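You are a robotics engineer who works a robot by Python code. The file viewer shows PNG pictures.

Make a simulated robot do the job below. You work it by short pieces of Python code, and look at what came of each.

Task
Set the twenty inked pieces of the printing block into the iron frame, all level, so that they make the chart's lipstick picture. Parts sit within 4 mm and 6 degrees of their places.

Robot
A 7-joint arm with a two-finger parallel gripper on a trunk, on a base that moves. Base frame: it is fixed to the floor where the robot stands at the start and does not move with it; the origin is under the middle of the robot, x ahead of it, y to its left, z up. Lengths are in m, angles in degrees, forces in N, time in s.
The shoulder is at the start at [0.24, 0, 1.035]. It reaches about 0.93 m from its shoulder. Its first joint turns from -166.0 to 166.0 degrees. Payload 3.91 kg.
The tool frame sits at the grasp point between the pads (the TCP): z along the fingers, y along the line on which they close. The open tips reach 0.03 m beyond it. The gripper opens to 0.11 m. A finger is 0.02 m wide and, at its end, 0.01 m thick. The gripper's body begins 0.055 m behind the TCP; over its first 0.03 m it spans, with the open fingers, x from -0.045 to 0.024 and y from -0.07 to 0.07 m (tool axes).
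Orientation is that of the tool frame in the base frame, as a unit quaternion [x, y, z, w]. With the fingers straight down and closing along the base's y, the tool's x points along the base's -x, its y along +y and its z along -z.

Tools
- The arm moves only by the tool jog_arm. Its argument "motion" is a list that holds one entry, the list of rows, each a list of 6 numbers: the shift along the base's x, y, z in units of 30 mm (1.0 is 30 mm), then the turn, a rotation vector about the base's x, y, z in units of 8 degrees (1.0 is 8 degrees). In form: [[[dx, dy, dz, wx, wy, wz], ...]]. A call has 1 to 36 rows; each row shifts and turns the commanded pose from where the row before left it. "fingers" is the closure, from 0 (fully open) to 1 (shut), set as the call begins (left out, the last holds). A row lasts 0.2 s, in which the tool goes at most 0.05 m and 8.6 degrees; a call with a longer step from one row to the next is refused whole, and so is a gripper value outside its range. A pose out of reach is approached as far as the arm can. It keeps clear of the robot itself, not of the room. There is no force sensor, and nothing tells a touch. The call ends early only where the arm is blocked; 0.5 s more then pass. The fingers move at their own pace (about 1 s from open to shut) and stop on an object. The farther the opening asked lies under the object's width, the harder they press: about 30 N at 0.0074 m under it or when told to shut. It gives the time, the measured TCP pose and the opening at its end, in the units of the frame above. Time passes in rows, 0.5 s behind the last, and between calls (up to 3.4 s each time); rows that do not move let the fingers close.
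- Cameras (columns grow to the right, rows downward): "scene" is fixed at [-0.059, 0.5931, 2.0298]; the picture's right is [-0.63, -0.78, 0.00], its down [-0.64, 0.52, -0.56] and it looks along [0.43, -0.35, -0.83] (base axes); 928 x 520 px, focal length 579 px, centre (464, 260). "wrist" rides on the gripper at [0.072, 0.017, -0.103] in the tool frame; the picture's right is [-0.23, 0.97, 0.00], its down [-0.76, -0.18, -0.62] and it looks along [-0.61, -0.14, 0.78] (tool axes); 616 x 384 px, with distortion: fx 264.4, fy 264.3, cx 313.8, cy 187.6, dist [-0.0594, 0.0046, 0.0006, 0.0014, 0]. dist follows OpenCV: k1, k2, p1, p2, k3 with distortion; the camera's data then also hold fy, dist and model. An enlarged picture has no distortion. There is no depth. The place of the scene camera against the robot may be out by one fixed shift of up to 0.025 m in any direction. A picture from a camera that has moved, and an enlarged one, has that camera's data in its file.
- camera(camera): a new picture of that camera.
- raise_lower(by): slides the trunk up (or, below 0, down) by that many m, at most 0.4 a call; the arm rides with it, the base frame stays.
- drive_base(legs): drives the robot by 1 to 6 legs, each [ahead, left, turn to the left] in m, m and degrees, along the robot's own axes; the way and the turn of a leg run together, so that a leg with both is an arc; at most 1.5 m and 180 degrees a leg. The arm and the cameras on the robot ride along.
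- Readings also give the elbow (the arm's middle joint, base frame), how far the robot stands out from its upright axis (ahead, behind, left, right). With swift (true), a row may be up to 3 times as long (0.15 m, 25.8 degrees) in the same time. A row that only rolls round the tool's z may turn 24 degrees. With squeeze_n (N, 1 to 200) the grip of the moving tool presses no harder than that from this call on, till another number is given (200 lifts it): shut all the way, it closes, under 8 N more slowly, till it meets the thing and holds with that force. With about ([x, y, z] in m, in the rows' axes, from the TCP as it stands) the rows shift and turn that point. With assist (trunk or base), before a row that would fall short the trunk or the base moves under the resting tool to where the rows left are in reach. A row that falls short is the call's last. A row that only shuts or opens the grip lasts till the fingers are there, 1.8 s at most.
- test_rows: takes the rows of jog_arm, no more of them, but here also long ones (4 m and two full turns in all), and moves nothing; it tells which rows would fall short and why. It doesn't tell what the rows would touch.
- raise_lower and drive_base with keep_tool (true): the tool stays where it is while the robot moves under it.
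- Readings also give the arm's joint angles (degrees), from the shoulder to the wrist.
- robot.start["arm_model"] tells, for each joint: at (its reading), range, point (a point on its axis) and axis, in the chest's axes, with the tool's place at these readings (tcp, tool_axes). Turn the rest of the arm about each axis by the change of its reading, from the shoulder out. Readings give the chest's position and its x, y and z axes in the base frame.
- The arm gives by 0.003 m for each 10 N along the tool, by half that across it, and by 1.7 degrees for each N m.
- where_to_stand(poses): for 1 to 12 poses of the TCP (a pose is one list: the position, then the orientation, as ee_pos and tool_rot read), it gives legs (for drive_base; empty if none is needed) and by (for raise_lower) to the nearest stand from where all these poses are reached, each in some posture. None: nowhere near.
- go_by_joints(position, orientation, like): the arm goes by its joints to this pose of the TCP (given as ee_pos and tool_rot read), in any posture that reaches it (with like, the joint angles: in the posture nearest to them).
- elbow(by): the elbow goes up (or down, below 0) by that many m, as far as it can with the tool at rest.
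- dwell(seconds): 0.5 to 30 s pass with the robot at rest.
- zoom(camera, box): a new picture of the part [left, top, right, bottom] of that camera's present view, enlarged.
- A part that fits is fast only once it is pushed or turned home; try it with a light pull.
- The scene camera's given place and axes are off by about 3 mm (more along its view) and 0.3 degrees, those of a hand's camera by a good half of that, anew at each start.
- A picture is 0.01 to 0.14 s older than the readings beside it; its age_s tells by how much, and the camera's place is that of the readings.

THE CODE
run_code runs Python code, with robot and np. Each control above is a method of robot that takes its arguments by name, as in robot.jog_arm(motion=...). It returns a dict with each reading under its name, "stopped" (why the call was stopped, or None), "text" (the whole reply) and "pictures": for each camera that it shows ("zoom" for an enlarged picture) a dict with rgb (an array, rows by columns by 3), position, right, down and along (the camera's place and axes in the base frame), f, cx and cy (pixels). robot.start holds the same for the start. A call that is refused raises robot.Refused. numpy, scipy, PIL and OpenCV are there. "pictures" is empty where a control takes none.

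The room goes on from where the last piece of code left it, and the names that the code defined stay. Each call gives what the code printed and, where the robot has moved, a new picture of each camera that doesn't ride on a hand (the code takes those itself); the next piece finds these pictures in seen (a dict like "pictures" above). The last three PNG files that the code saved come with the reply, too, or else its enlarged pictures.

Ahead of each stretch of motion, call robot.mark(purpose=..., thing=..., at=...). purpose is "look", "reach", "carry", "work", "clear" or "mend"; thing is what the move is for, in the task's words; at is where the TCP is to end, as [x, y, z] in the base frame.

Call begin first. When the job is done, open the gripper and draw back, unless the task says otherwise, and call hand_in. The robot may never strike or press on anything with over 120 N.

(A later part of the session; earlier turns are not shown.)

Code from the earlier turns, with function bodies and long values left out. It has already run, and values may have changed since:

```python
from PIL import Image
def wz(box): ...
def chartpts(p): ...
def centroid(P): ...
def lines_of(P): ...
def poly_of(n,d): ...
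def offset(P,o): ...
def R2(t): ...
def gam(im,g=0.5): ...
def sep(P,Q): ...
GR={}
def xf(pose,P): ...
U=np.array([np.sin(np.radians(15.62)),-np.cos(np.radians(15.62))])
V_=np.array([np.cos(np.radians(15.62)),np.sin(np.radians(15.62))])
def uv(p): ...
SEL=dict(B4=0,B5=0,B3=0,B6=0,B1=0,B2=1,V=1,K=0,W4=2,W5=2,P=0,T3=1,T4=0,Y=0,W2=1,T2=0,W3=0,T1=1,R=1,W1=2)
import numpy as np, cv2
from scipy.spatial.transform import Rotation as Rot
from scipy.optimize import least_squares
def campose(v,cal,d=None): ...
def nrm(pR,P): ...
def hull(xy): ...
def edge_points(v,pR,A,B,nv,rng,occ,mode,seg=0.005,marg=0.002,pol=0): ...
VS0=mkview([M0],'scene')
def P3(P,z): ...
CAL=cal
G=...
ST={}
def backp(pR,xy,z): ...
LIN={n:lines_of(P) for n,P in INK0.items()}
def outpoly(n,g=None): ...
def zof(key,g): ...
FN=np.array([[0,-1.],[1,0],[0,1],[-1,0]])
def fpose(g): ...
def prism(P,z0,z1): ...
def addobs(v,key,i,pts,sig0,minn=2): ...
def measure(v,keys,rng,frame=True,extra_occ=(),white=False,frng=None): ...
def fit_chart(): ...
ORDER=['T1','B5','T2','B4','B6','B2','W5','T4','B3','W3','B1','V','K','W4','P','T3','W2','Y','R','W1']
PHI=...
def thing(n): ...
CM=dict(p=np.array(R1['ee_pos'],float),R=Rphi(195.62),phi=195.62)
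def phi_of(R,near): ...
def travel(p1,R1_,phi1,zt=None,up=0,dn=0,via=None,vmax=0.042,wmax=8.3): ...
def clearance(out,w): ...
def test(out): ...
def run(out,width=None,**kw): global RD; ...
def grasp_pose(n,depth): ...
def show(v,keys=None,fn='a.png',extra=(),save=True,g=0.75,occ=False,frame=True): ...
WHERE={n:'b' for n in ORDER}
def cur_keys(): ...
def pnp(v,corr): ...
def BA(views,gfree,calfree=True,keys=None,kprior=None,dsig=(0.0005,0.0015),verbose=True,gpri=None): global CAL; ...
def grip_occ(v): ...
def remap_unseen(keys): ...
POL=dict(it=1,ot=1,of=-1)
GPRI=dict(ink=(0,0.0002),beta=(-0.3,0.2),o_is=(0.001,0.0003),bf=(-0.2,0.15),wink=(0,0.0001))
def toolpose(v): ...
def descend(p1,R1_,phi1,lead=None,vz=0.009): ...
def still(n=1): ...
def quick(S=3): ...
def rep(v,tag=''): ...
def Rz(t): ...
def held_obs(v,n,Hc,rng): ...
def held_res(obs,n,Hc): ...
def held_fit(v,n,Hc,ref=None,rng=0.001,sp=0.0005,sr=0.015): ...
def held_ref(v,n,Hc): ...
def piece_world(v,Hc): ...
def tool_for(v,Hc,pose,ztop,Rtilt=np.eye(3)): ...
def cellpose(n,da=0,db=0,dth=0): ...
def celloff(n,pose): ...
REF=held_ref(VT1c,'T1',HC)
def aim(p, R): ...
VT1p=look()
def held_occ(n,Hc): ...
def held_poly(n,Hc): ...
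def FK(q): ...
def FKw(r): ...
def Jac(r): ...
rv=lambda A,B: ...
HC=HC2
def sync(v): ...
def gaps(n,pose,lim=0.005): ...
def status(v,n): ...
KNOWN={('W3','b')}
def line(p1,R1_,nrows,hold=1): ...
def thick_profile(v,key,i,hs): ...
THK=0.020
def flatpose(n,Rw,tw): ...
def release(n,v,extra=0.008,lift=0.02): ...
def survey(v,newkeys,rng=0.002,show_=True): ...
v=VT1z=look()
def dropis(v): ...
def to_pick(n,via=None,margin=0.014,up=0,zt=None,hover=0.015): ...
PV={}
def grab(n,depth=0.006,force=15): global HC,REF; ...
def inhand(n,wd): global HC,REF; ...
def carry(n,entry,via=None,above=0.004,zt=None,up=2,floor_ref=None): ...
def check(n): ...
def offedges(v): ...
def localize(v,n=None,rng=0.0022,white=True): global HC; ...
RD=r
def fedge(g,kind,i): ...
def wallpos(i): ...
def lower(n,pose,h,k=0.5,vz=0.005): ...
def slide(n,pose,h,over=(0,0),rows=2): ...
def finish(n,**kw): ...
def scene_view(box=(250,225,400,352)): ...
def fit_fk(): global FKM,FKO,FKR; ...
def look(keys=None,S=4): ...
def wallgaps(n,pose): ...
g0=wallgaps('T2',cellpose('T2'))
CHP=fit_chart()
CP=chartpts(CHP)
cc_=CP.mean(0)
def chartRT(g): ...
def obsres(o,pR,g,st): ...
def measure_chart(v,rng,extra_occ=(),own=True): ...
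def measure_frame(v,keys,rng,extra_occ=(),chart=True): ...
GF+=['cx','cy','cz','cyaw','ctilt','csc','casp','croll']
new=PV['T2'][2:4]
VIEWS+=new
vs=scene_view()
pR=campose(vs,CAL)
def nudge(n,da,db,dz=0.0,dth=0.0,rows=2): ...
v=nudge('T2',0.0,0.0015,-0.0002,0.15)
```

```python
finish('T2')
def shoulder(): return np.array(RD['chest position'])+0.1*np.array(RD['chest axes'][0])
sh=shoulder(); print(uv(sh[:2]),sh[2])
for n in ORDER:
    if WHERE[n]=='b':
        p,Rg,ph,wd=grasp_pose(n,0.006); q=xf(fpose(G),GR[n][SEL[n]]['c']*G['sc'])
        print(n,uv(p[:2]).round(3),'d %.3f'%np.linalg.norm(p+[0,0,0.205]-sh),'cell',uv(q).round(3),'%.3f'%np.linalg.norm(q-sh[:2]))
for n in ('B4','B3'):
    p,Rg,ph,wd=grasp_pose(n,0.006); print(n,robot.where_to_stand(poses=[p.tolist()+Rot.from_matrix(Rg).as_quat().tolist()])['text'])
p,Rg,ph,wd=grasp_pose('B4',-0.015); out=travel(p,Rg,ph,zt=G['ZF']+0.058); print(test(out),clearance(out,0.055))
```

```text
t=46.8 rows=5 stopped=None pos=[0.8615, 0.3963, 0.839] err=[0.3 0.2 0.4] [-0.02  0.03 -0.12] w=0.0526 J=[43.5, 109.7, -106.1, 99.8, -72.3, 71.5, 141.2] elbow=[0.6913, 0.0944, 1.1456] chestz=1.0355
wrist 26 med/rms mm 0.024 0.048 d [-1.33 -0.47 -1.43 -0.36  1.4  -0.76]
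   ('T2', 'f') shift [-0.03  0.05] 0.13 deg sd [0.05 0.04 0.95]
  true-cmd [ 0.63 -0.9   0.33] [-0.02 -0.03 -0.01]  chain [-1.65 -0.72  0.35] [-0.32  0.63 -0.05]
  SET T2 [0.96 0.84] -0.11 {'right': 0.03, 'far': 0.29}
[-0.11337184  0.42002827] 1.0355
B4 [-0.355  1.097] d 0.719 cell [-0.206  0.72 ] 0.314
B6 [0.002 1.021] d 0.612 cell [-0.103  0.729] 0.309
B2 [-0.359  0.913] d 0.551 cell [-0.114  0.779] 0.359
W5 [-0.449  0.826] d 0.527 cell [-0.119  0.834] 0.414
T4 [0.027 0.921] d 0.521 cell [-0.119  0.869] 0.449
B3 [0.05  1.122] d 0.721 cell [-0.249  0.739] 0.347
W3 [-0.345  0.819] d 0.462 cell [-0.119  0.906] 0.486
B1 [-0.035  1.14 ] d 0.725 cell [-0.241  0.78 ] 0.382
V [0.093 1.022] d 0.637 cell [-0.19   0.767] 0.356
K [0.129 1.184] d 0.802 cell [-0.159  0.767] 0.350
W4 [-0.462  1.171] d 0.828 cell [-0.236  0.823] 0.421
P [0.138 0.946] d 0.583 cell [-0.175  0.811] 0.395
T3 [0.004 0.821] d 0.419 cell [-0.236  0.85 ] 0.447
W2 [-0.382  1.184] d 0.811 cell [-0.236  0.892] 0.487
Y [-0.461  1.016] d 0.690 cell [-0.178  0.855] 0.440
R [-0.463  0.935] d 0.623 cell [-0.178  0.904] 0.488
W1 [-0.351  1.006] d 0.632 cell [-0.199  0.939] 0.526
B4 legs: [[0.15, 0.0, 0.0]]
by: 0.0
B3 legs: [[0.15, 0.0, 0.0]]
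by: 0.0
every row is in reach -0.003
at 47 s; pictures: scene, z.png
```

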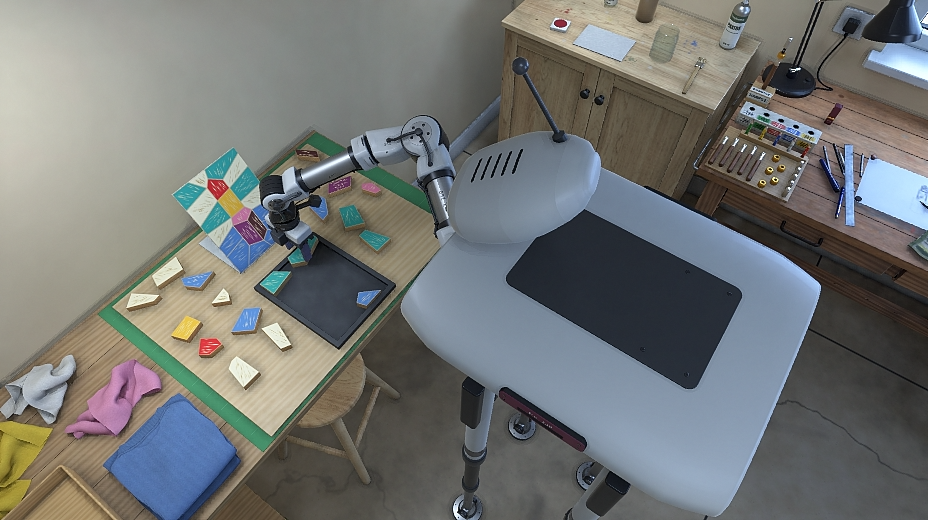

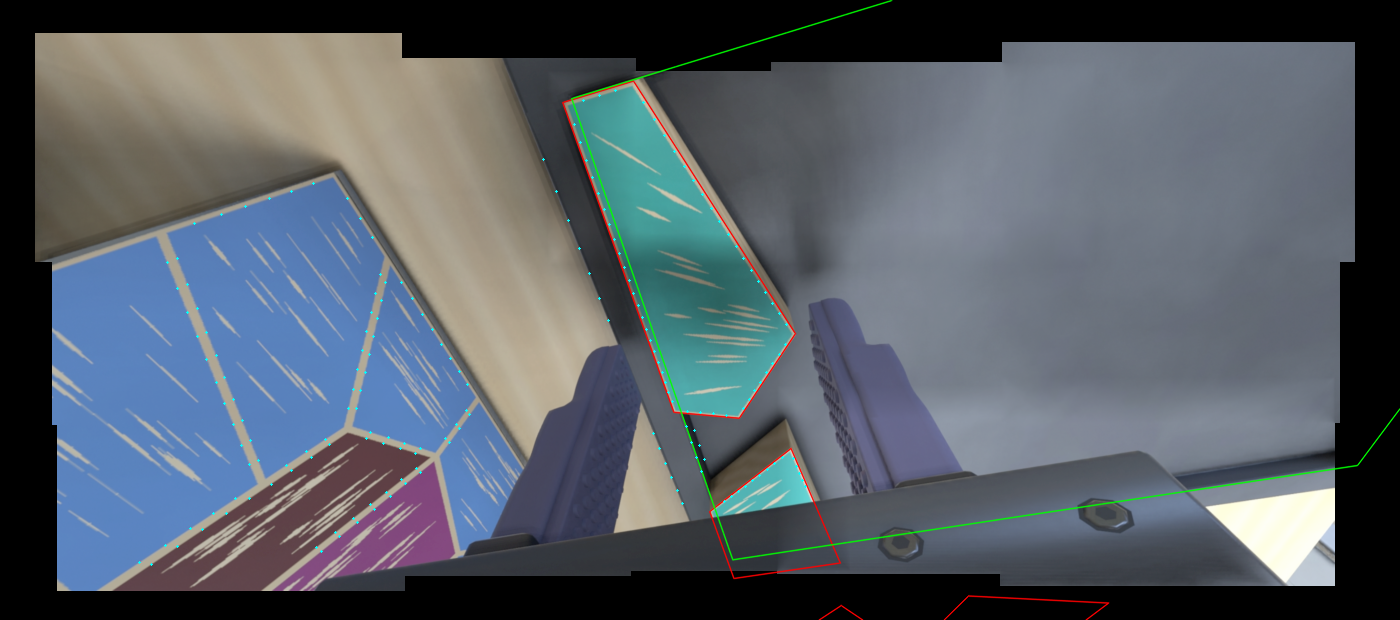

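```python
from scipy.optimize import linprog
def cons(n,base=(0,0)):
    """rows (nx,ny,g0): gap = g0 + nx*da + ny*db, in frame axes, from the nominal pose"""
    f=fpose(G); tof=lambda P:(P-f[:2])@R2(f[2]); P=outpoly(n); rows=[]
    for nv,g,nm in zip(([0,1],[-1,0],[0,-1],[1,0]),wallgaps(n,cellpose(n)),('near','right','far','left')):
        if g<0.01: rows.append((*nv,g,nm))
    for m,w_ in WHERE.items():
        if w_=='f' and m!=n:
            Q=tof(xf(ST[(m,'f')],outpoly(m))); c_=[]
            if sep(P,Q)>0.006: continue
            nn,d=lines_of(Q); 
            for a,b in zip(nn,d): c_.append((a[0],a[1],(P@a).min()-b))
            nn,d=lines_of(P)
            for a,b in zip(nn,d): c_.append((-a[0],-a[1],(Q@a).min()-b))
            rows.append((*max(c_,key=lambda r:r[2]+r[0]*base[0]+r[1]*base[1]),m))
    return rows
def nest(n,dirn,lim=0.0025,gap=0.0):
    R_=cons(n); A=-np.array([r[:2] for r in R_],float); b=np.array([r[2] for r in R_])-gap
    s=linprog(-np.array(dirn,float),A_ub=A,b_ub=b*1000,bounds=[(-lim*1000,lim*1000)]*2)
    return None if not s.success else s.x/1000
def entry(n,fin,want=0.0015,r=0.004,skip=()):
    R_=[q for q in cons(n,fin) if q[3] not in skip]; A=np.array([q[:2] for q in R_],float); b=np.array([q[2] for q in R_])
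    g=np.arange(-r,r+1e-9,0.00005); X=np.stack(np.meshgrid(g,g),-1).reshape(-1,2); X=X[np.linalg.norm(X,axis=1)<=r]
    m=np.minimum(((X+fin)@A.T+b).min(1),want)-0.05*np.linalg.norm(X,axis=1); return fin+X[np.argmax(m)]
def best_travel(p,Rg,ph,w,zt,up,need=0.025):
    mid=(CM['p'][:2]+p[:2])/2; best=None
    for dv in (0,0.02,0.04,0.06,0.08,0.11):
        for du in ((0,) if dv==0 else (0,-0.6*dv,0.6*dv)):
            via=None if dv==0 else mid-dv*V_+du*U
            out=travel(p,Rg,ph,zt=zt,up=up,dn=0,via=via); cl=clearance(out,w)
            if best is None or cl>best[0]+0.002: best=(cl,out,dv,du)
            if cl>=min(need,clearance(out[-1:],w)-0.002,clearance([(CM['p'],CM['R'],0)],w)-0.002): return cl,out,dv,du
    return best
def to_pick(n,margin=0.014,up=0,zt=None,hover=0.015):
    p,Rg,ph,wd=grasp_pose(n,-hover)
    cl,out,dv,du=best_travel(p,Rg,ph,wd+margin,zt or max(CM['p'][2],G['ZF']+0.03+0.028),up); out=out+[out[-1]]*(1 if len(out)<36 else 0)
    ts=test(out); print(n,'rows',len(out),'phi',round(ph),'chart',cl,dv,du,ts)
    assert 'every row' in ts and cl>0.008
    robot.mark(purpose='reach',thing=thing(n),at=grasp_pose(n,0.006)[0].round(4).tolist())
    run(out,wd+margin)
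    v=look(); survey(v,[(n,'b')]); sync(v); PV[n]=[v]
    return v
def carry(n,ent,above=0.004,zt=None,up=2):
    v=PV[n][-1]
    p,Rg=tool_for(v,HC,cellpose(n,*ent),G['ZF']+THK+above); ph=phi_of(Rg,PHI[n][1])
    cl,out,dv,du=best_travel(p,Rg,ph,RD['gripper_width'],zt or p[2]+0.012,up); out=out+[out[-1]]*(1 if len(out)<36 else 0)
    ts=test(out); print(n,'carry rows',len(out),'phi',round(ph),'chart',cl,dv,du,ts)
    assert 'every row' in ts and cl>0.008
    robot.mark(purpose='carry',thing=thing(n),at=tool_for(v,HC,cellpose(n),G['ZF'])[0].round(4).tolist())
    run(out)
    return check(n)
v=to_pick('B6')
```

```text
B6 rows 31 phi 157 chart 0.032 0 0 every row is in reach
t=53.2 rows=31 stopped=None pos=[0.9865, 0.2758, 0.8333] err=[ 2.4  3.1 -0.8] [ 0.11 -0.02  0.23] w=0.0614 J=[47.9, 94.4, -95.4, 74.7, -84.1, 85.9, -115.2] elbow=[0.6982, 0.0597, 1.0629] chestz=1.0363
wrist 24 med/rms mm 0.036 0.062 d [-1.11  0.2  -0.21  0.99 -0.05 -1.86]
   ('B6', 'b') shift [ 0.11 -0.03] -0.02 deg sd [0.03 0.03 0.88]
   off edges [(('V', 'b'), 1, -0.18)]
  true-cmd [ 1.44  4.32 -0.26] [0.17 0.08 0.31]  chain [-0.21  3.59  0.09] [-0.14  0.71  0.26]
at 53 s; pictures: scene, a.png
```

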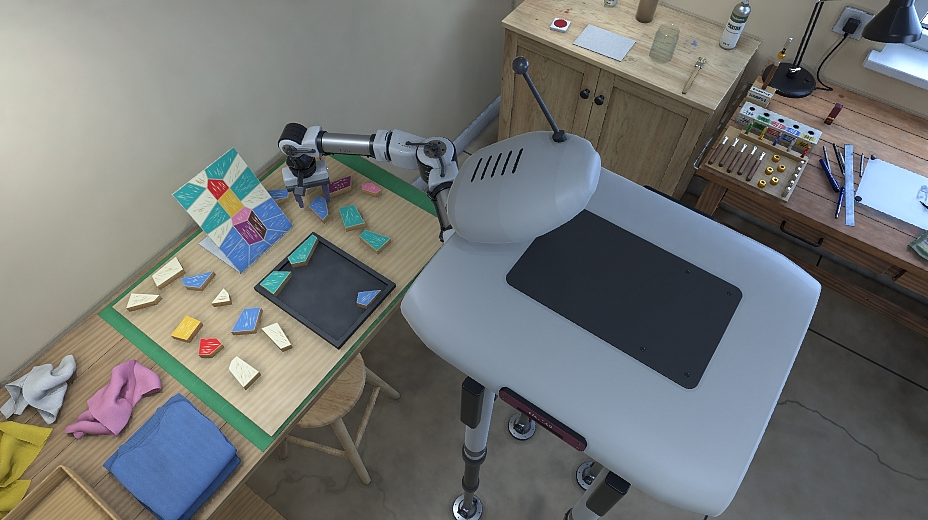

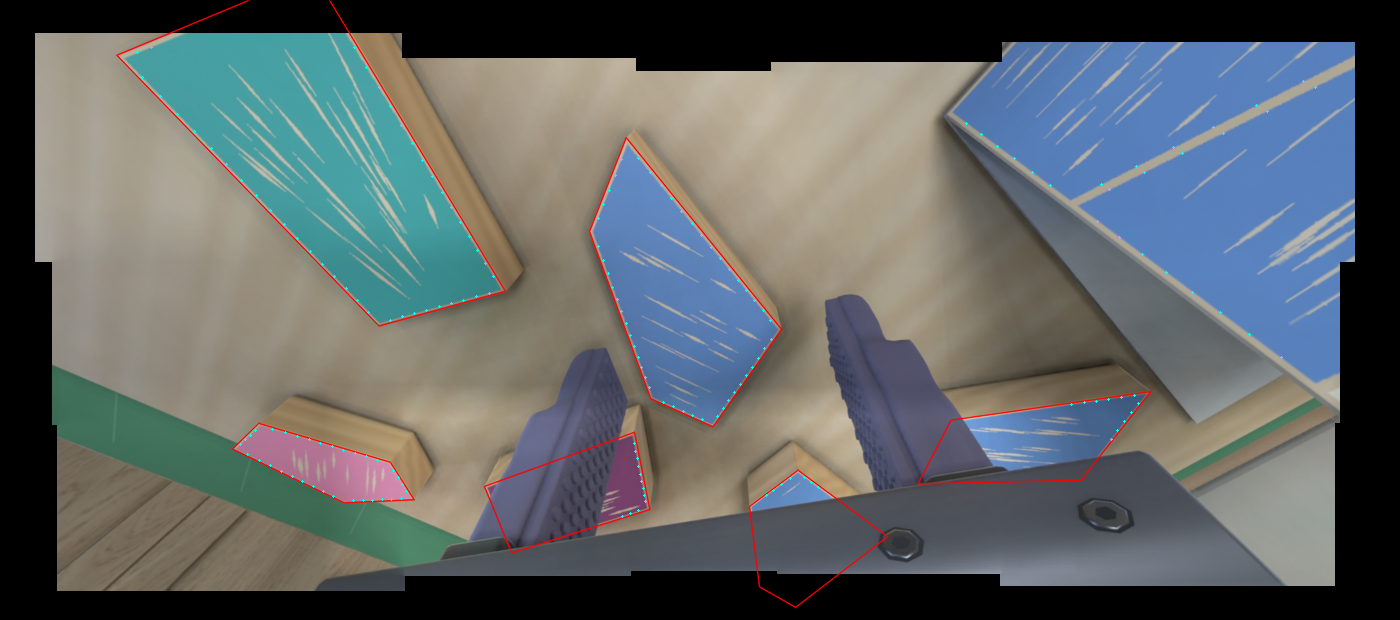

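```python
VIEWS.append(PV['B6'][0])
grab('B6',depth=0.0053)
FIN=nest('B6',(1,-1)); ENT=entry('B6',FIN); print(FIN*1000,ENT*1000,gaps('B6',cellpose('B6',*FIN)),gaps('B6',cellpose('B6',*ENT)))
v=carry('B6',ENT)
```

```text
room [(0.007, 'B6'), (0.017, 'T4')]
t=54.5 rows=6 stopped=None pos=[0.9832, 0.2699, 0.8142] err=[-1.  -2.8  0.4] [-0.16 -0.2  -0.22] w=0.0614 J=[48.8, 93.2, -96.7, 75.9, -85.5, 84.2, -114.3] elbow=[0.6931, 0.055, 1.0509] chestz=1.0363
t=55.7 rows=1 stopped=None pos=[0.9831, 0.2699, 0.8141] err=[-1.1 -2.8  0.3] [-0.16 -0.2  -0.22] w=0.0464 J=[48.8, 93.2, -96.7, 76.0, -85.5, 84.2, -114.2] elbow=[0.6931, 0.055, 1.0509] chestz=1.0363
wrist 20 med/rms mm 0.026 0.043 d [-0.84  0.33  0.39  0.91  0.89 -1.59]
  ref res [(0, 18, -0.006), (1, 7, -0.002), (2, 13, -0.008), (3, 21, -0.019), (4, 7, 0.003)]
  true-cmd [-1.56 -0.96  0.6 ] [-0.18 -0.29 -0.24]  chain [-1.77  2.64  0.69] [-0.32  0.42  0.02]
  width 46.4 of 47.3, depth 4.70, moved [-0.77 -1.33] -0.67 cam sd [0.06 0.04 0.04 0.2  0.34 0.17]
[ 0.95141728 -1.15784419] [-0.54858272  0.34215581] {'near': -0.0, 'right': 0.0, 'B5': 1.64} {'near': 1.5, 'right': 1.5, 'B5': 1.54}
B6 carry rows 17 phi 58 chart 0.037 0 0 every row is in reach
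t=59.3 rows=17 stopped=None pos=[0.6758, 0.2948, 0.8437] err=[ 0.6 -1.7 -0.6] [ 0.2   0.14 -0.19] w=0.0464 J=[72.5, 105.5, -92.7, 140.1, -81.5, 76.5, 23.7] elbow=[0.5936, -0.0502, 1.1266] chestz=1.0344
  held: edges [(0, 18), (1, 7), (2, 13), (3, 21), (4, 7)] slip mm [-0.02  0.01 -0.03] deg [-0.04 -0.02  0.01] chi 0.05
wrist 13 med/rms mm 0.040 0.084 d [ 0.95  0.09  0.23 -0.92  1.52  0.31]
  true-cmd [ 1.4  -1.12 -0.5 ] [ 0.33  0.24 -0.13]  chain [-0.37  1.52  0.19] [ 0.01  0.66 -0.11]
  B6: off [0.59 1.29] -0.12deg, under 23.52 above floor, tilt [0.36 0.18], tips 18.56 over tops, gaps {'near': 2.4, 'right': 0.34, 'B5': 2.96} cam sd [0.12 0.1  0.06 0.62 0.58 0.24]
   off edges [(('F', 'if'), 0, -0.24)]
at 59 s; pictures: scene, g.png, a.png
```

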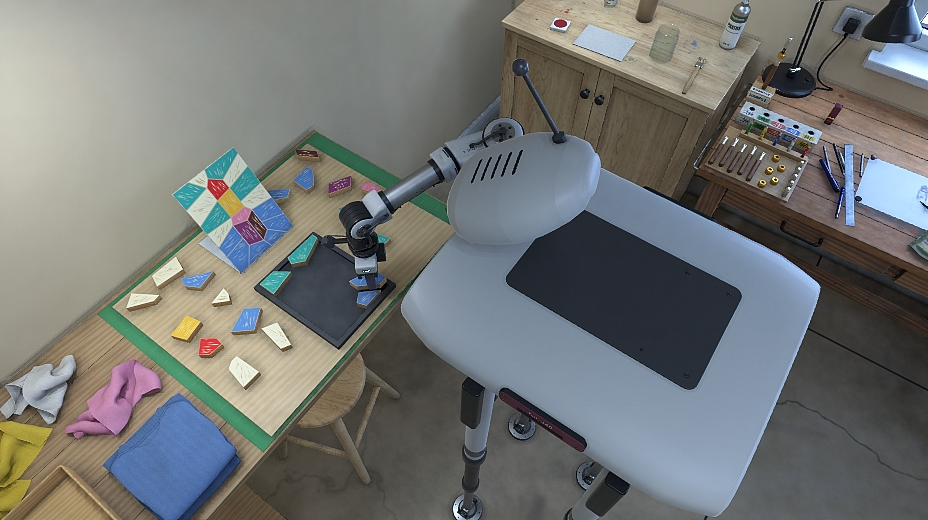

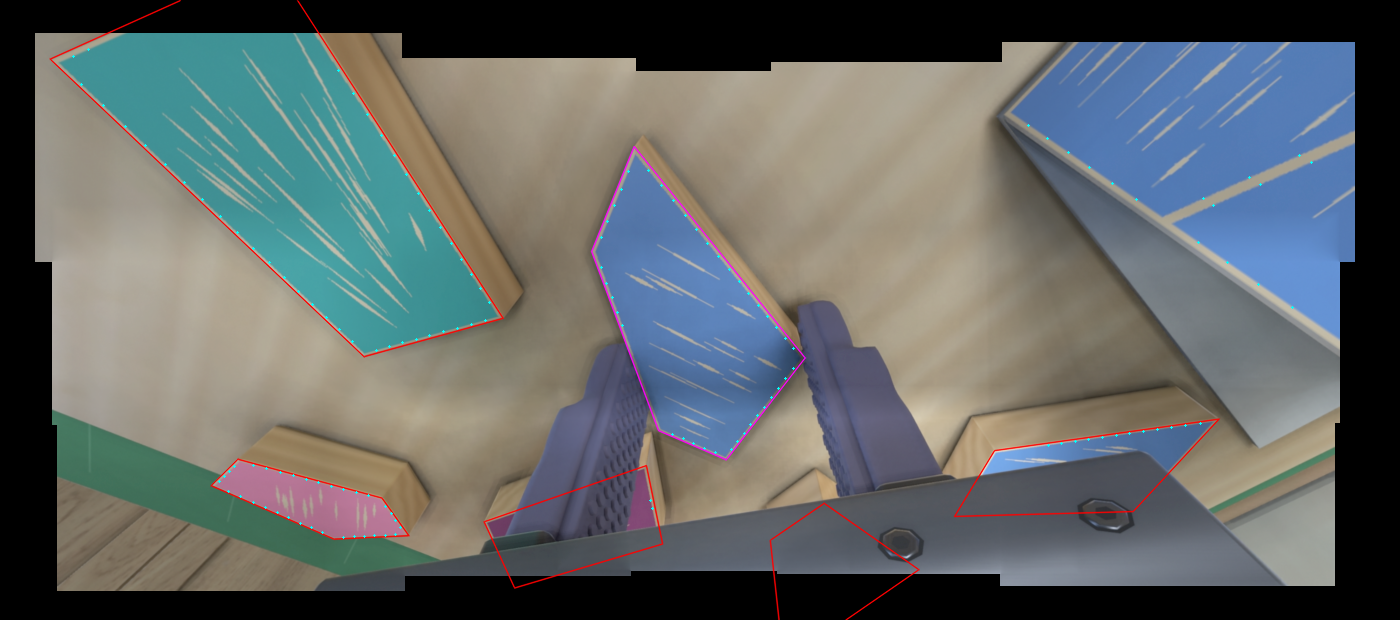

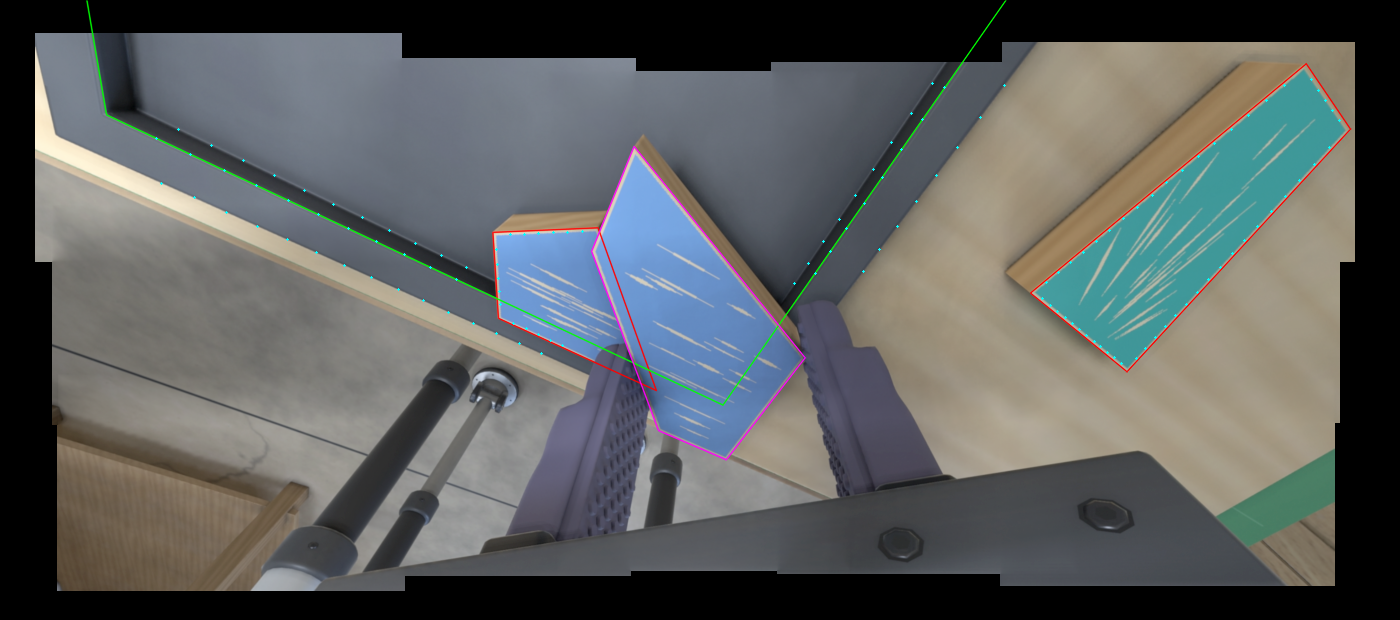

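```python
def hdrop(v,clear=0.001):
    """height of the underside at which the fingertips clear the tops"""
    Rw,tw=piece_world(v,HC); pt,Rt=toolpose(v); w=v['rd']['gripper_width']
    tips=np.array([pt+Rt@[sx*0.01,sy*(w/2+0.005),0.03] for sx in(1,-1) for sy in(1,-1)])
    return -((tips-tw)@Rw[:,2]).min()+clear
H=hdrop(v,0.0012); print(H)
v=lower('B6',cellpose('B6',*(ENT*0.8+FIN*0.2)),H,k=0.2)
v=slide('B6',cellpose('B6',*FIN),H-0.0003,over=(0.0003,-0.0003))
```

```text
0.005939519540189181
  move [ -1.63   0.71 -17.53] pred [-0.01 -0.08  0.14]
t=61.2 rows=6 stopped=None pos=[0.6739, 0.2952, 0.8271] err=[-1.1 -0.9  0.9] [-0.08 -0.1  -0.18] w=0.0464 J=[71.6, 104.8, -95.7, 140.8, -84.9, 75.3, 25.3] elbow=[0.5982, -0.0459, 1.1237] chestz=1.0343
  held: edges [(0, 18), (1, 7), (2, 13), (3, 21), (4, 7)] slip mm [ 0.   -0.   -0.01] deg [-0.   -0.02  0.  ] chi 0.06
wrist 12 med/rms mm 0.044 0.097 d [ 1.1   0.74  0.21 -0.84  0.3  -0.21]
  true-cmd [-1.   -0.02  0.92] [ 0.05 -0.13 -0.11]  chain [-1.37  1.5   1.11] [ 0.06  0.53 -0.22]
  B6: off [-0.58 -0.78] -0.11deg, under 6.72 above floor, tilt [-0.   -0.13], tips 1.99 over tops, gaps {'near': 0.34, 'right': 1.52, 'B5': 0.71} cam sd [0.12 0.08 0.06 0.58 0.65 0.27]
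   off edges [(('F', 'if'), 0, -0.28), (('F', 'ot'), 0, -0.17)]
  move [-0.05 -1.92 -1.07] [-0.04  0.13  0.11]
t=61.9 rows=3 stopped=None pos=[0.6729, 0.2949, 0.8264] err=[-1.1  0.7  0.4] [ 0.32 -0.13 -0.08] w=0.0464 J=[71.9, 104.6, -95.8, 140.7, -84.9, 75.1, 24.9] elbow=[0.5949, -0.0528, 1.121] chestz=1.0345
  held: edges [(0, 18), (1, 7), (2, 13), (3, 21), (4, 7)] slip mm [ 0.  0. -0.] deg [-0.01  0.01 -0.  ] chi 0.05
wrist 12 med/rms mm 0.058 0.122 d [ 1.03  1.63  0.23  2.46  2.42 -2.56]
  true-cmd [0.57 1.47 1.65] [ 0.38  0.07 -0.27]  chain [-0.8   2.97  2.77] [ 0.45  0.6  -0.49]
  B6: off [-0.31 -0.44] -0.27deg, under 7.35 above floor, tilt [ 0.39 -0.03], tips 2.48 over tops, gaps {'near': 0.59, 'right': 1.21, 'B5': 1.07} cam sd [0.12 0.09 0.06 0.59 0.67 0.27]
   off edges [(('B5', 'f'), 0, 0.22), (('F', 'if'), 0, -0.31), (('F', 'if'), 1, -0.3), (('F', 'ot'), 1, -0.16)]
at 62 s; pictures: scene, a.png
```

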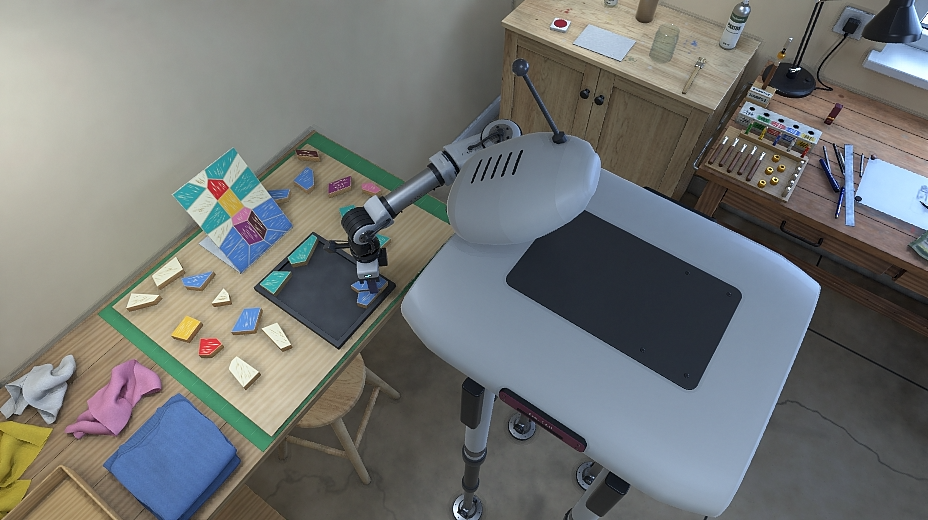

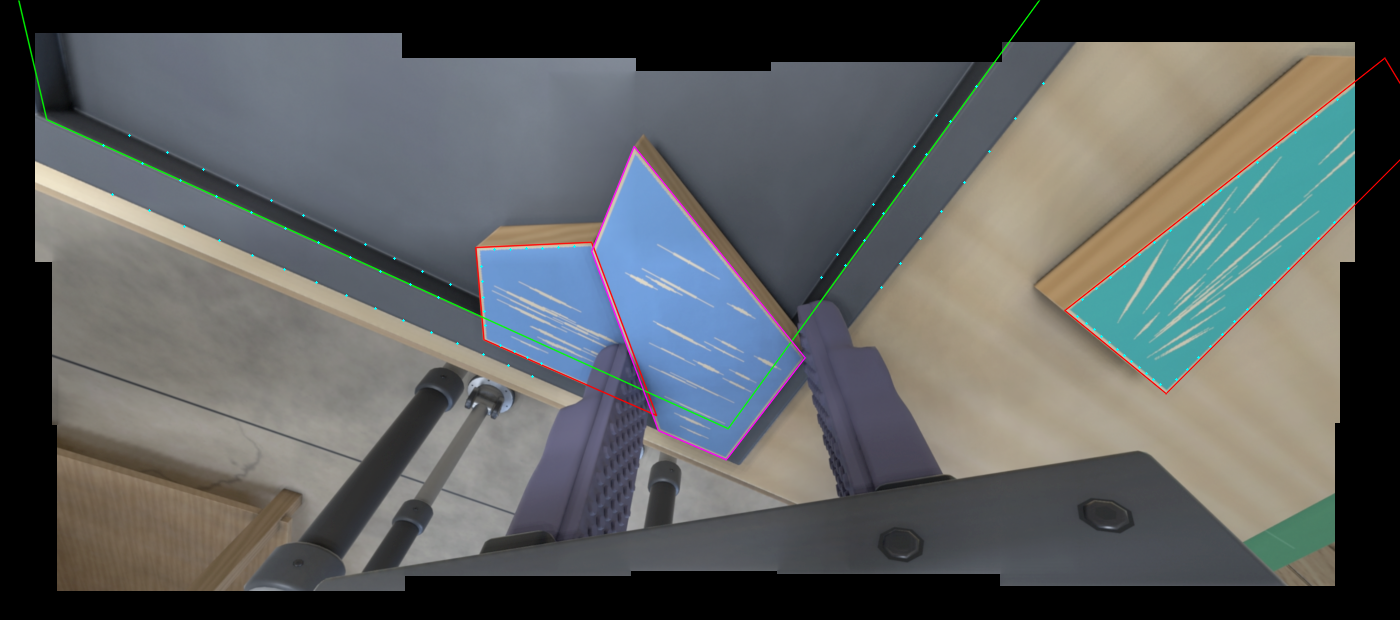

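```python
def relocal(v,n,free):
    occ=[held_occ(n,HC)] if n else []; keys=[k_ for k_ in cur_keys() if k_[0][0]!='W' or k_ in KNOWN]; old={k_:ST[k_].copy() for k_ in free}
    for rg in (0.0015,0.0008):
        measure(v,keys,rg,frame=False,extra_occ=occ,white=True); measure_frame(v,cur_keys(),rg,occ)
        SD=BA([v],[],calfree=False,keys=free,kprior={k_:0.001 for k_ in free},verbose=rg<0.001)
    for k_ in free:
        print('  ',k_,(celloff(k_[0],old[k_])*1000).round(2),'->',(celloff(k_[0],ST[k_])*1000).round(2),'sd',(SD[k_]*1000).round(2))
    offedges(v)
b5=ST[('B5','f')].copy()
for vv in PV['B6'][2:]:
    ST[('B5','f')]=b5.copy(); relocal(vv,'B6',[('B5','f')]); status(vv,'B6')
    pf,Rf=FKw(vv['rd']); print('   FK',pf.round(4),'tool',toolpose(vv)[0].round(4))
z1=wz([195,120,298,184]); z2=wz([215,150,318,214])
Image.fromarray(cv2.resize(gam(np.hstack([z1['rgb'][:384],z2['rgb'][:384]]),0.8),None,fx=1.5,fy=1.5,interpolation=cv2.INTER_CUBIC)).save('a.png')
z=robot.zoom(camera='scene',box=[335,265,405,315])['pictures']['zoom']; Image.fromarray(gam(z['rgb'],0.7)).save('b.png')
```

```text
wrist 13 med/rms mm 0.031 0.063 d [ 0.7   0.09  0.2  -1.18  0.83  1.14]
   ('B5', 'f') [-1.04 -0.73  2.49] -> [-0.96 -0.91  3.35] sd [0.05 0.1  3.1 ]
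  B6: off [0.64 1.16] -0.08deg, under 23.45 above floor, tilt [0.33 0.15], tips 18.52 over tops, gaps {'near': 2.29, 'right': 0.3, 'B5': 2.96} cam sd [0.15 0.1  0.1  0.65 0.68 0.46]
   FK [0.6746 0.2931 0.8445] tool [0.6765 0.2953 0.8438]
wrist 12 med/rms mm 0.030 0.075 d [ 0.84  0.72  0.15 -1.12 -0.37  0.75]
   ('B5', 'f') [-1.04 -0.73  2.49] -> [-0.93 -0.96  0.6 ] sd [0.05 0.11 3.08]
   off edges [(('F', 'it'), 0, 0.17)]
  B6: off [-0.51 -0.92] -0.05deg, under 6.64 above floor, tilt [-0.02 -0.16], tips 1.90 over tops, gaps {'near': 0.22, 'right': 1.46, 'B5': 0.83} cam sd [0.14 0.09 0.11 0.64 0.68 0.48]
   FK [0.6721 0.2936 0.8278] tool [0.6739 0.296  0.827 ]
wrist 12 med/rms mm 0.033 0.074 d [ 0.23  1.39 -0.5   0.4  -0.07  1.13]
   ('B5', 'f') [-1.04 -0.73  2.49] -> [-0.1  -0.95  0.26] sd [0.05 0.11 3.08]
  B6: off [ 0.31 -0.91] -0.06deg, under 6.58 above floor, tilt [ 0.24 -0.13], tips 1.81 over tops, gaps {'near': 0.23, 'right': 0.63, 'B5': 0.84} cam sd [0.14 0.09 0.11 0.64 0.68 0.48]
   FK [0.6724 0.2929 0.8273] tool [0.6742 0.295  0.8269]
at 62 s; pictures: a.png, b.png
```

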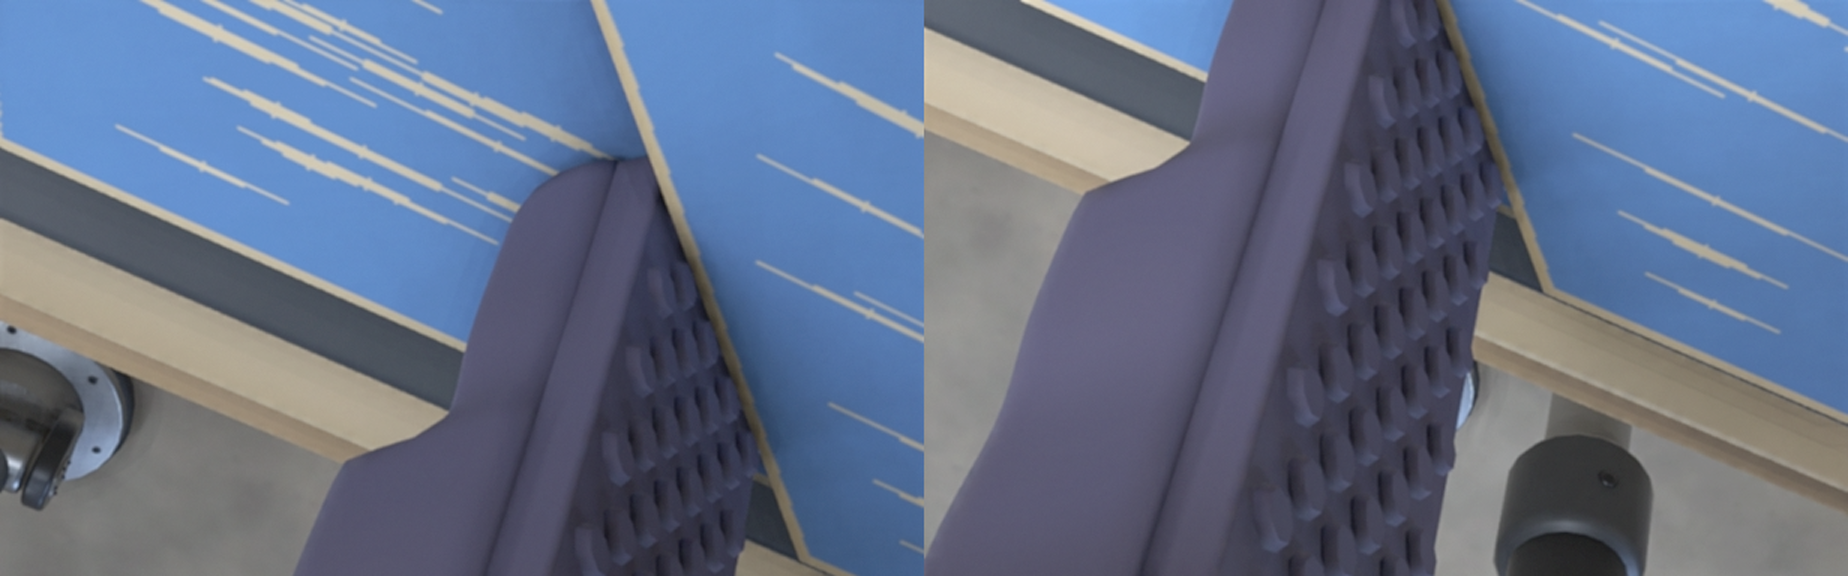

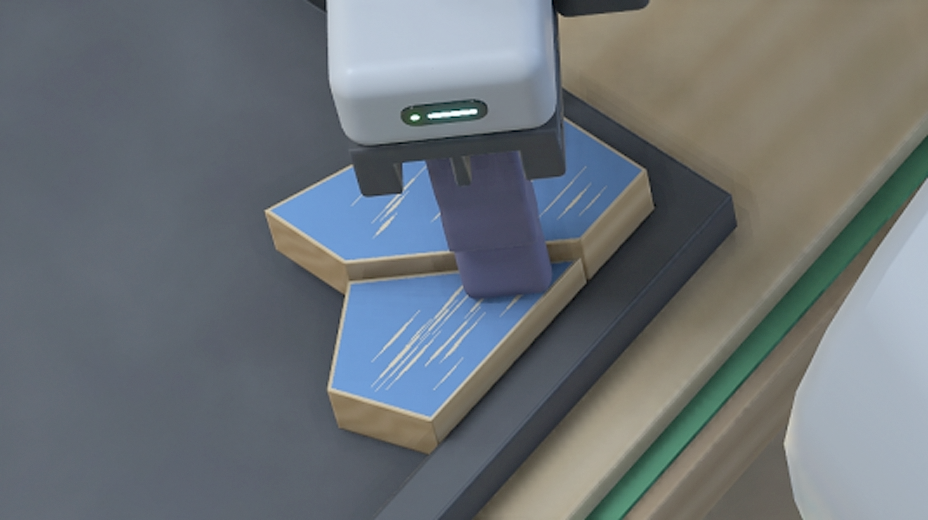

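```python
TIPX=0.00185
v=PV['B6'][-1]; CM['p'],CM['R']=toolpose(v)
def tipsz(v):
    pt,Rt=toolpose(v); w=v['rd']['gripper_width']
    return np.array([pt+Rt@[sx*0.01,sy*(w/2+0.004),0.03+TIPX] for sx in(1,-1) for sy in(1,-1)])
def hdrop(v,clear=0.001):
    Rw,tw=piece_world(v,HC); return -((tipsz(v)-tw)@Rw[:,2]).min()+clear
def status(v,n):
    Rw,tw=piece_world(v,HC); po,zb=flatpose(n,Rw,tw); of=celloff(n,po); tilt=np.degrees(Rw[:2,2]@R2(G['ft']))
    print(f'  {n}: off {(of[:2]*1000).round(2)} {np.degrees(of[2]):.2f}deg, under {1000*(zb-G["ZF"]+THK):.2f} above floor, tilt {tilt.round(2)}, tips {1000*(tipsz(v)[:,2].min()-G["ZF"]):.2f} over tops, gaps',gaps(n,po),'cam sd',(v['sd'][:3]*1000).round(2))
    return po,zb
def neighbours(n): return [(m,'f') for m in WHERE if WHERE[m]=='f' and m!=n and sep(outpoly(n),outpoly(m))<0.003]
def track(v,n,keysfree,sg=0.0005,rngs=(0.002,0.0012,0.0008),held=True):
    """camera pose, with the pieces in the frame allowed to have shifted"""
    occ=[held_occ(n,HC)] if held else []; keys=[k_ for k_ in cur_keys() if k_[0][0]!='W' or k_ in KNOWN]; old={k_:ST[k_].copy() for k_ in keysfree}
    for rg in rngs:
        measure(v,keys,rg,frame=False,extra_occ=occ,white=True); measure_frame(v,cur_keys(),rg,occ)
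        ST.update({k_:a.copy() for k_,a in old.items()})
        SD=BA([v],[],calfree=False,keys=keysfree,kprior={k_:(sg[k_] if isinstance(sg,dict) else sg) for k_ in keysfree},verbose=rg<0.001)
    for k_ in keysfree:
        a,b=celloff(k_[0],old[k_])*1000,celloff(k_[0],ST[k_])*1000
        if np.abs(a-b)[:2].max()>0.15 or abs(a-b)[2]>4: print('   moved',k_[0],a.round(2),'->',b.round(2),'sd',(SD[k_]*1000).round(2))
def check(n,touch=True):
    global HC
    v=look(); HC,_=held_fit(v,n,HC,REF,sp=0.0003)
    track(v,n,neighbours(n) if touch else [])
    sync(v); PV[n].append(v); status(v,n); offedges(v); show(v,extra=[held_poly(n,HC)]); return v
v=nudge('B6',0.0,0.0002,0.0019)
```

```text
t=62.6 rows=3 stopped=None pos=[0.6729, 0.2945, 0.8266] err=[-1.5 -0.6 -2.2] [-0.19 -0.33 -0.02] w=0.0464 J=[71.9, 104.8, -95.7, 140.9, -85.0, 75.2, 25.1] elbow=[0.5966, -0.0484, 1.1202] chestz=1.0343
  held: edges [(0, 18), (1, 7), (2, 13), (3, 21), (4, 7)] slip mm [-0. -0.  0.] deg [ 0.01  0.   -0.  ] chi 0.05
wrist 12 med/rms mm 0.029 0.072 d [ 0.71  0.58 -0.49  0.76  0.33  2.29]
   moved B5 [-0.1  -0.95  0.26] -> [ 0.17 -0.96  0.6 ] sd [0.05 0.1  3.05]
  true-cmd [-0.26 -0.37 -1.82] [-0.16 -0.19  0.01]  chain [-1.06  2.61  0.95] [ 0.29  0.42 -0.47]
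  B6: off [ 0.75 -0.95] -0.05deg, under 6.64 above floor, tilt [ 0.04 -0.28], tips 0.05 over tops, gaps {'near': 0.19, 'right': 0.19, 'B5': 0.93} cam sd [0.14 0.09 0.11]
at 63 s; pictures: scene, a.png
```

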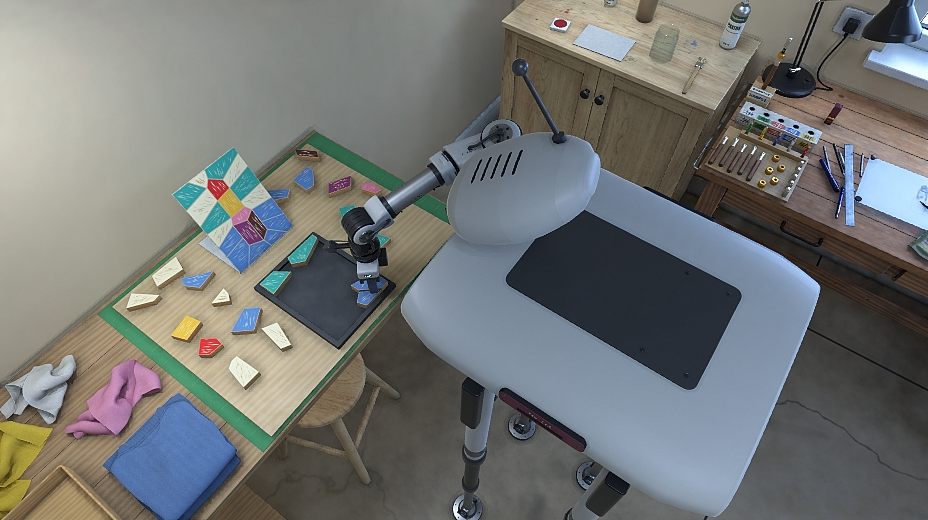

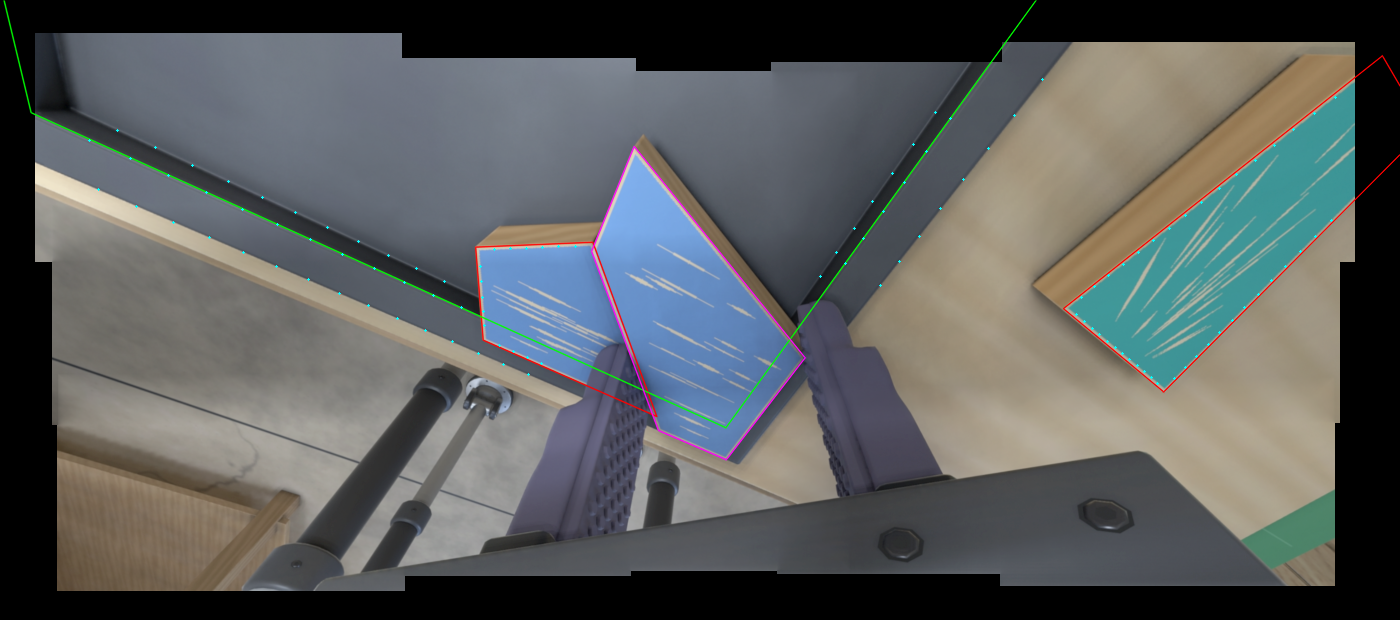

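```python
def release(n,v,extra=0.007,lift=0.02,pre=0.0):
    po,zb=flatpose(n,*piece_world(v,HC)); ST[(n,'f')]=po; WHERE[n]='f'
    p1=CM['p']+[0,0,lift]; robot.mark(purpose='clear',thing=thing(n),at=p1.round(4).tolist())
    if pre:
        first=[(CM['p']+[0,0,pre],CM['R'],CM['phi'])]*4; keep=dict(CM); CM['p']=first[0][0]; rest=line(p1,CM['R'],3,hold=1); CM.update(keep)
        run(first+rest,RD['gripper_width']+extra)
    else: run(still(1)+line(p1,CM['R'],3,hold=1),RD['gripper_width']+extra)
def levelcheck(v,n):
    """free 6-dof fit of a set piece: height and tilt against the frame's plane"""
    pc,Rc=campose(v,CAL); po=ST[(n,'f')]; Hc=(Rc.T@Rz(po[2]),Rc.T@(np.r_[po[:2],G['ZF']]-pc)); obs=[o for o in v['obs'] if o['key']==(n,'f')]
    c0=np.r_[centroid(outpoly(n)),0]
    def f(x):
        Rd=Rot.from_rotvec(x[3:]).as_matrix(); H=(Hc[0]@Rd,Hc[1]+Hc[0]@(x[:3]+c0-Rd@c0))
        return np.concatenate([e/o['sig'] for o,e in zip(obs,held_res(obs,n,H))]+[x[:3]/0.005,x[3:]/0.1])
    s=least_squares(f,np.zeros(6),x_scale=[1e-4]*3+[2e-3]*3); sd=np.sqrt(np.diag(np.linalg.inv(s.jac.T@s.jac)))
    print(f'   level {n}: edges {len(obs)} dz {s.x[2]*1000:.2f}+-{sd[2]*1000:.2f} tilt',np.degrees(s.x[3:5]).round(2),np.degrees(sd[3:5]).round(2))
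def finish(n,**kw):
    release(n,PV[n][-1],**kw)
    v=look(); KNOWN.add((n,'f')); fr=[(n,'f')]+neighbours(n)
    track(v,n,fr,sg={k_:(0.003 if k_[0]==n else 0.0007) for k_ in fr},held=False); sync(v); PV[n].append(v); offedges(v); levelcheck(v,n)
    of=celloff(n,ST[(n,'f')]); print('  SET',n,(of[:2]*1000).round(2),np.degrees(of[2]).round(2),gaps(n,ST[(n,'f')])); show(v,fn='z.png')
finish('B6',pre=0.001)
```

```text
t=64.3 rows=8 stopped=None pos=[0.6734, 0.2953, 0.8477] err=[-0.7  0.6  0.7] [-0.35  0.2   0.48] w=0.0536 J=[72.5, 106.2, -92.1, 140.5, -81.1, 76.8, 23.7] elbow=[0.5924, -0.0485, 1.1339] chestz=1.0344
wrist 19 med/rms mm 0.027 0.133 d [-0.32  0.79 -0.02  0.15 -0.44 -0.3 ]
   moved B6 [ 0.75 -0.95 -0.82] -> [ 0.54 -0.85  3.79] sd [0.04 0.05 0.92]
   moved B5 [ 0.17 -0.96  0.6 ] -> [ 0.53 -0.6  43.07] sd [0.05 0.08 2.02]
  true-cmd [0.26 0.24 0.32] [-0.39  0.2   0.5 ]  chain [-0.8   2.85  1.28] [-0.11  0.62  0.03]
   off edges [(('B5', 'f'), 1, 0.33), (('B5', 'f'), 3, 0.28)]
   level B6: edges 5 dz -0.18+-0.20 tilt [-0.17 -0.15] [0.23 0.33]
  SET B6 [ 0.54 -0.85] 0.22 {'near': 0.32, 'right': 0.35, 'B5': -1.06}
at 64 s; pictures: scene, z.png
```

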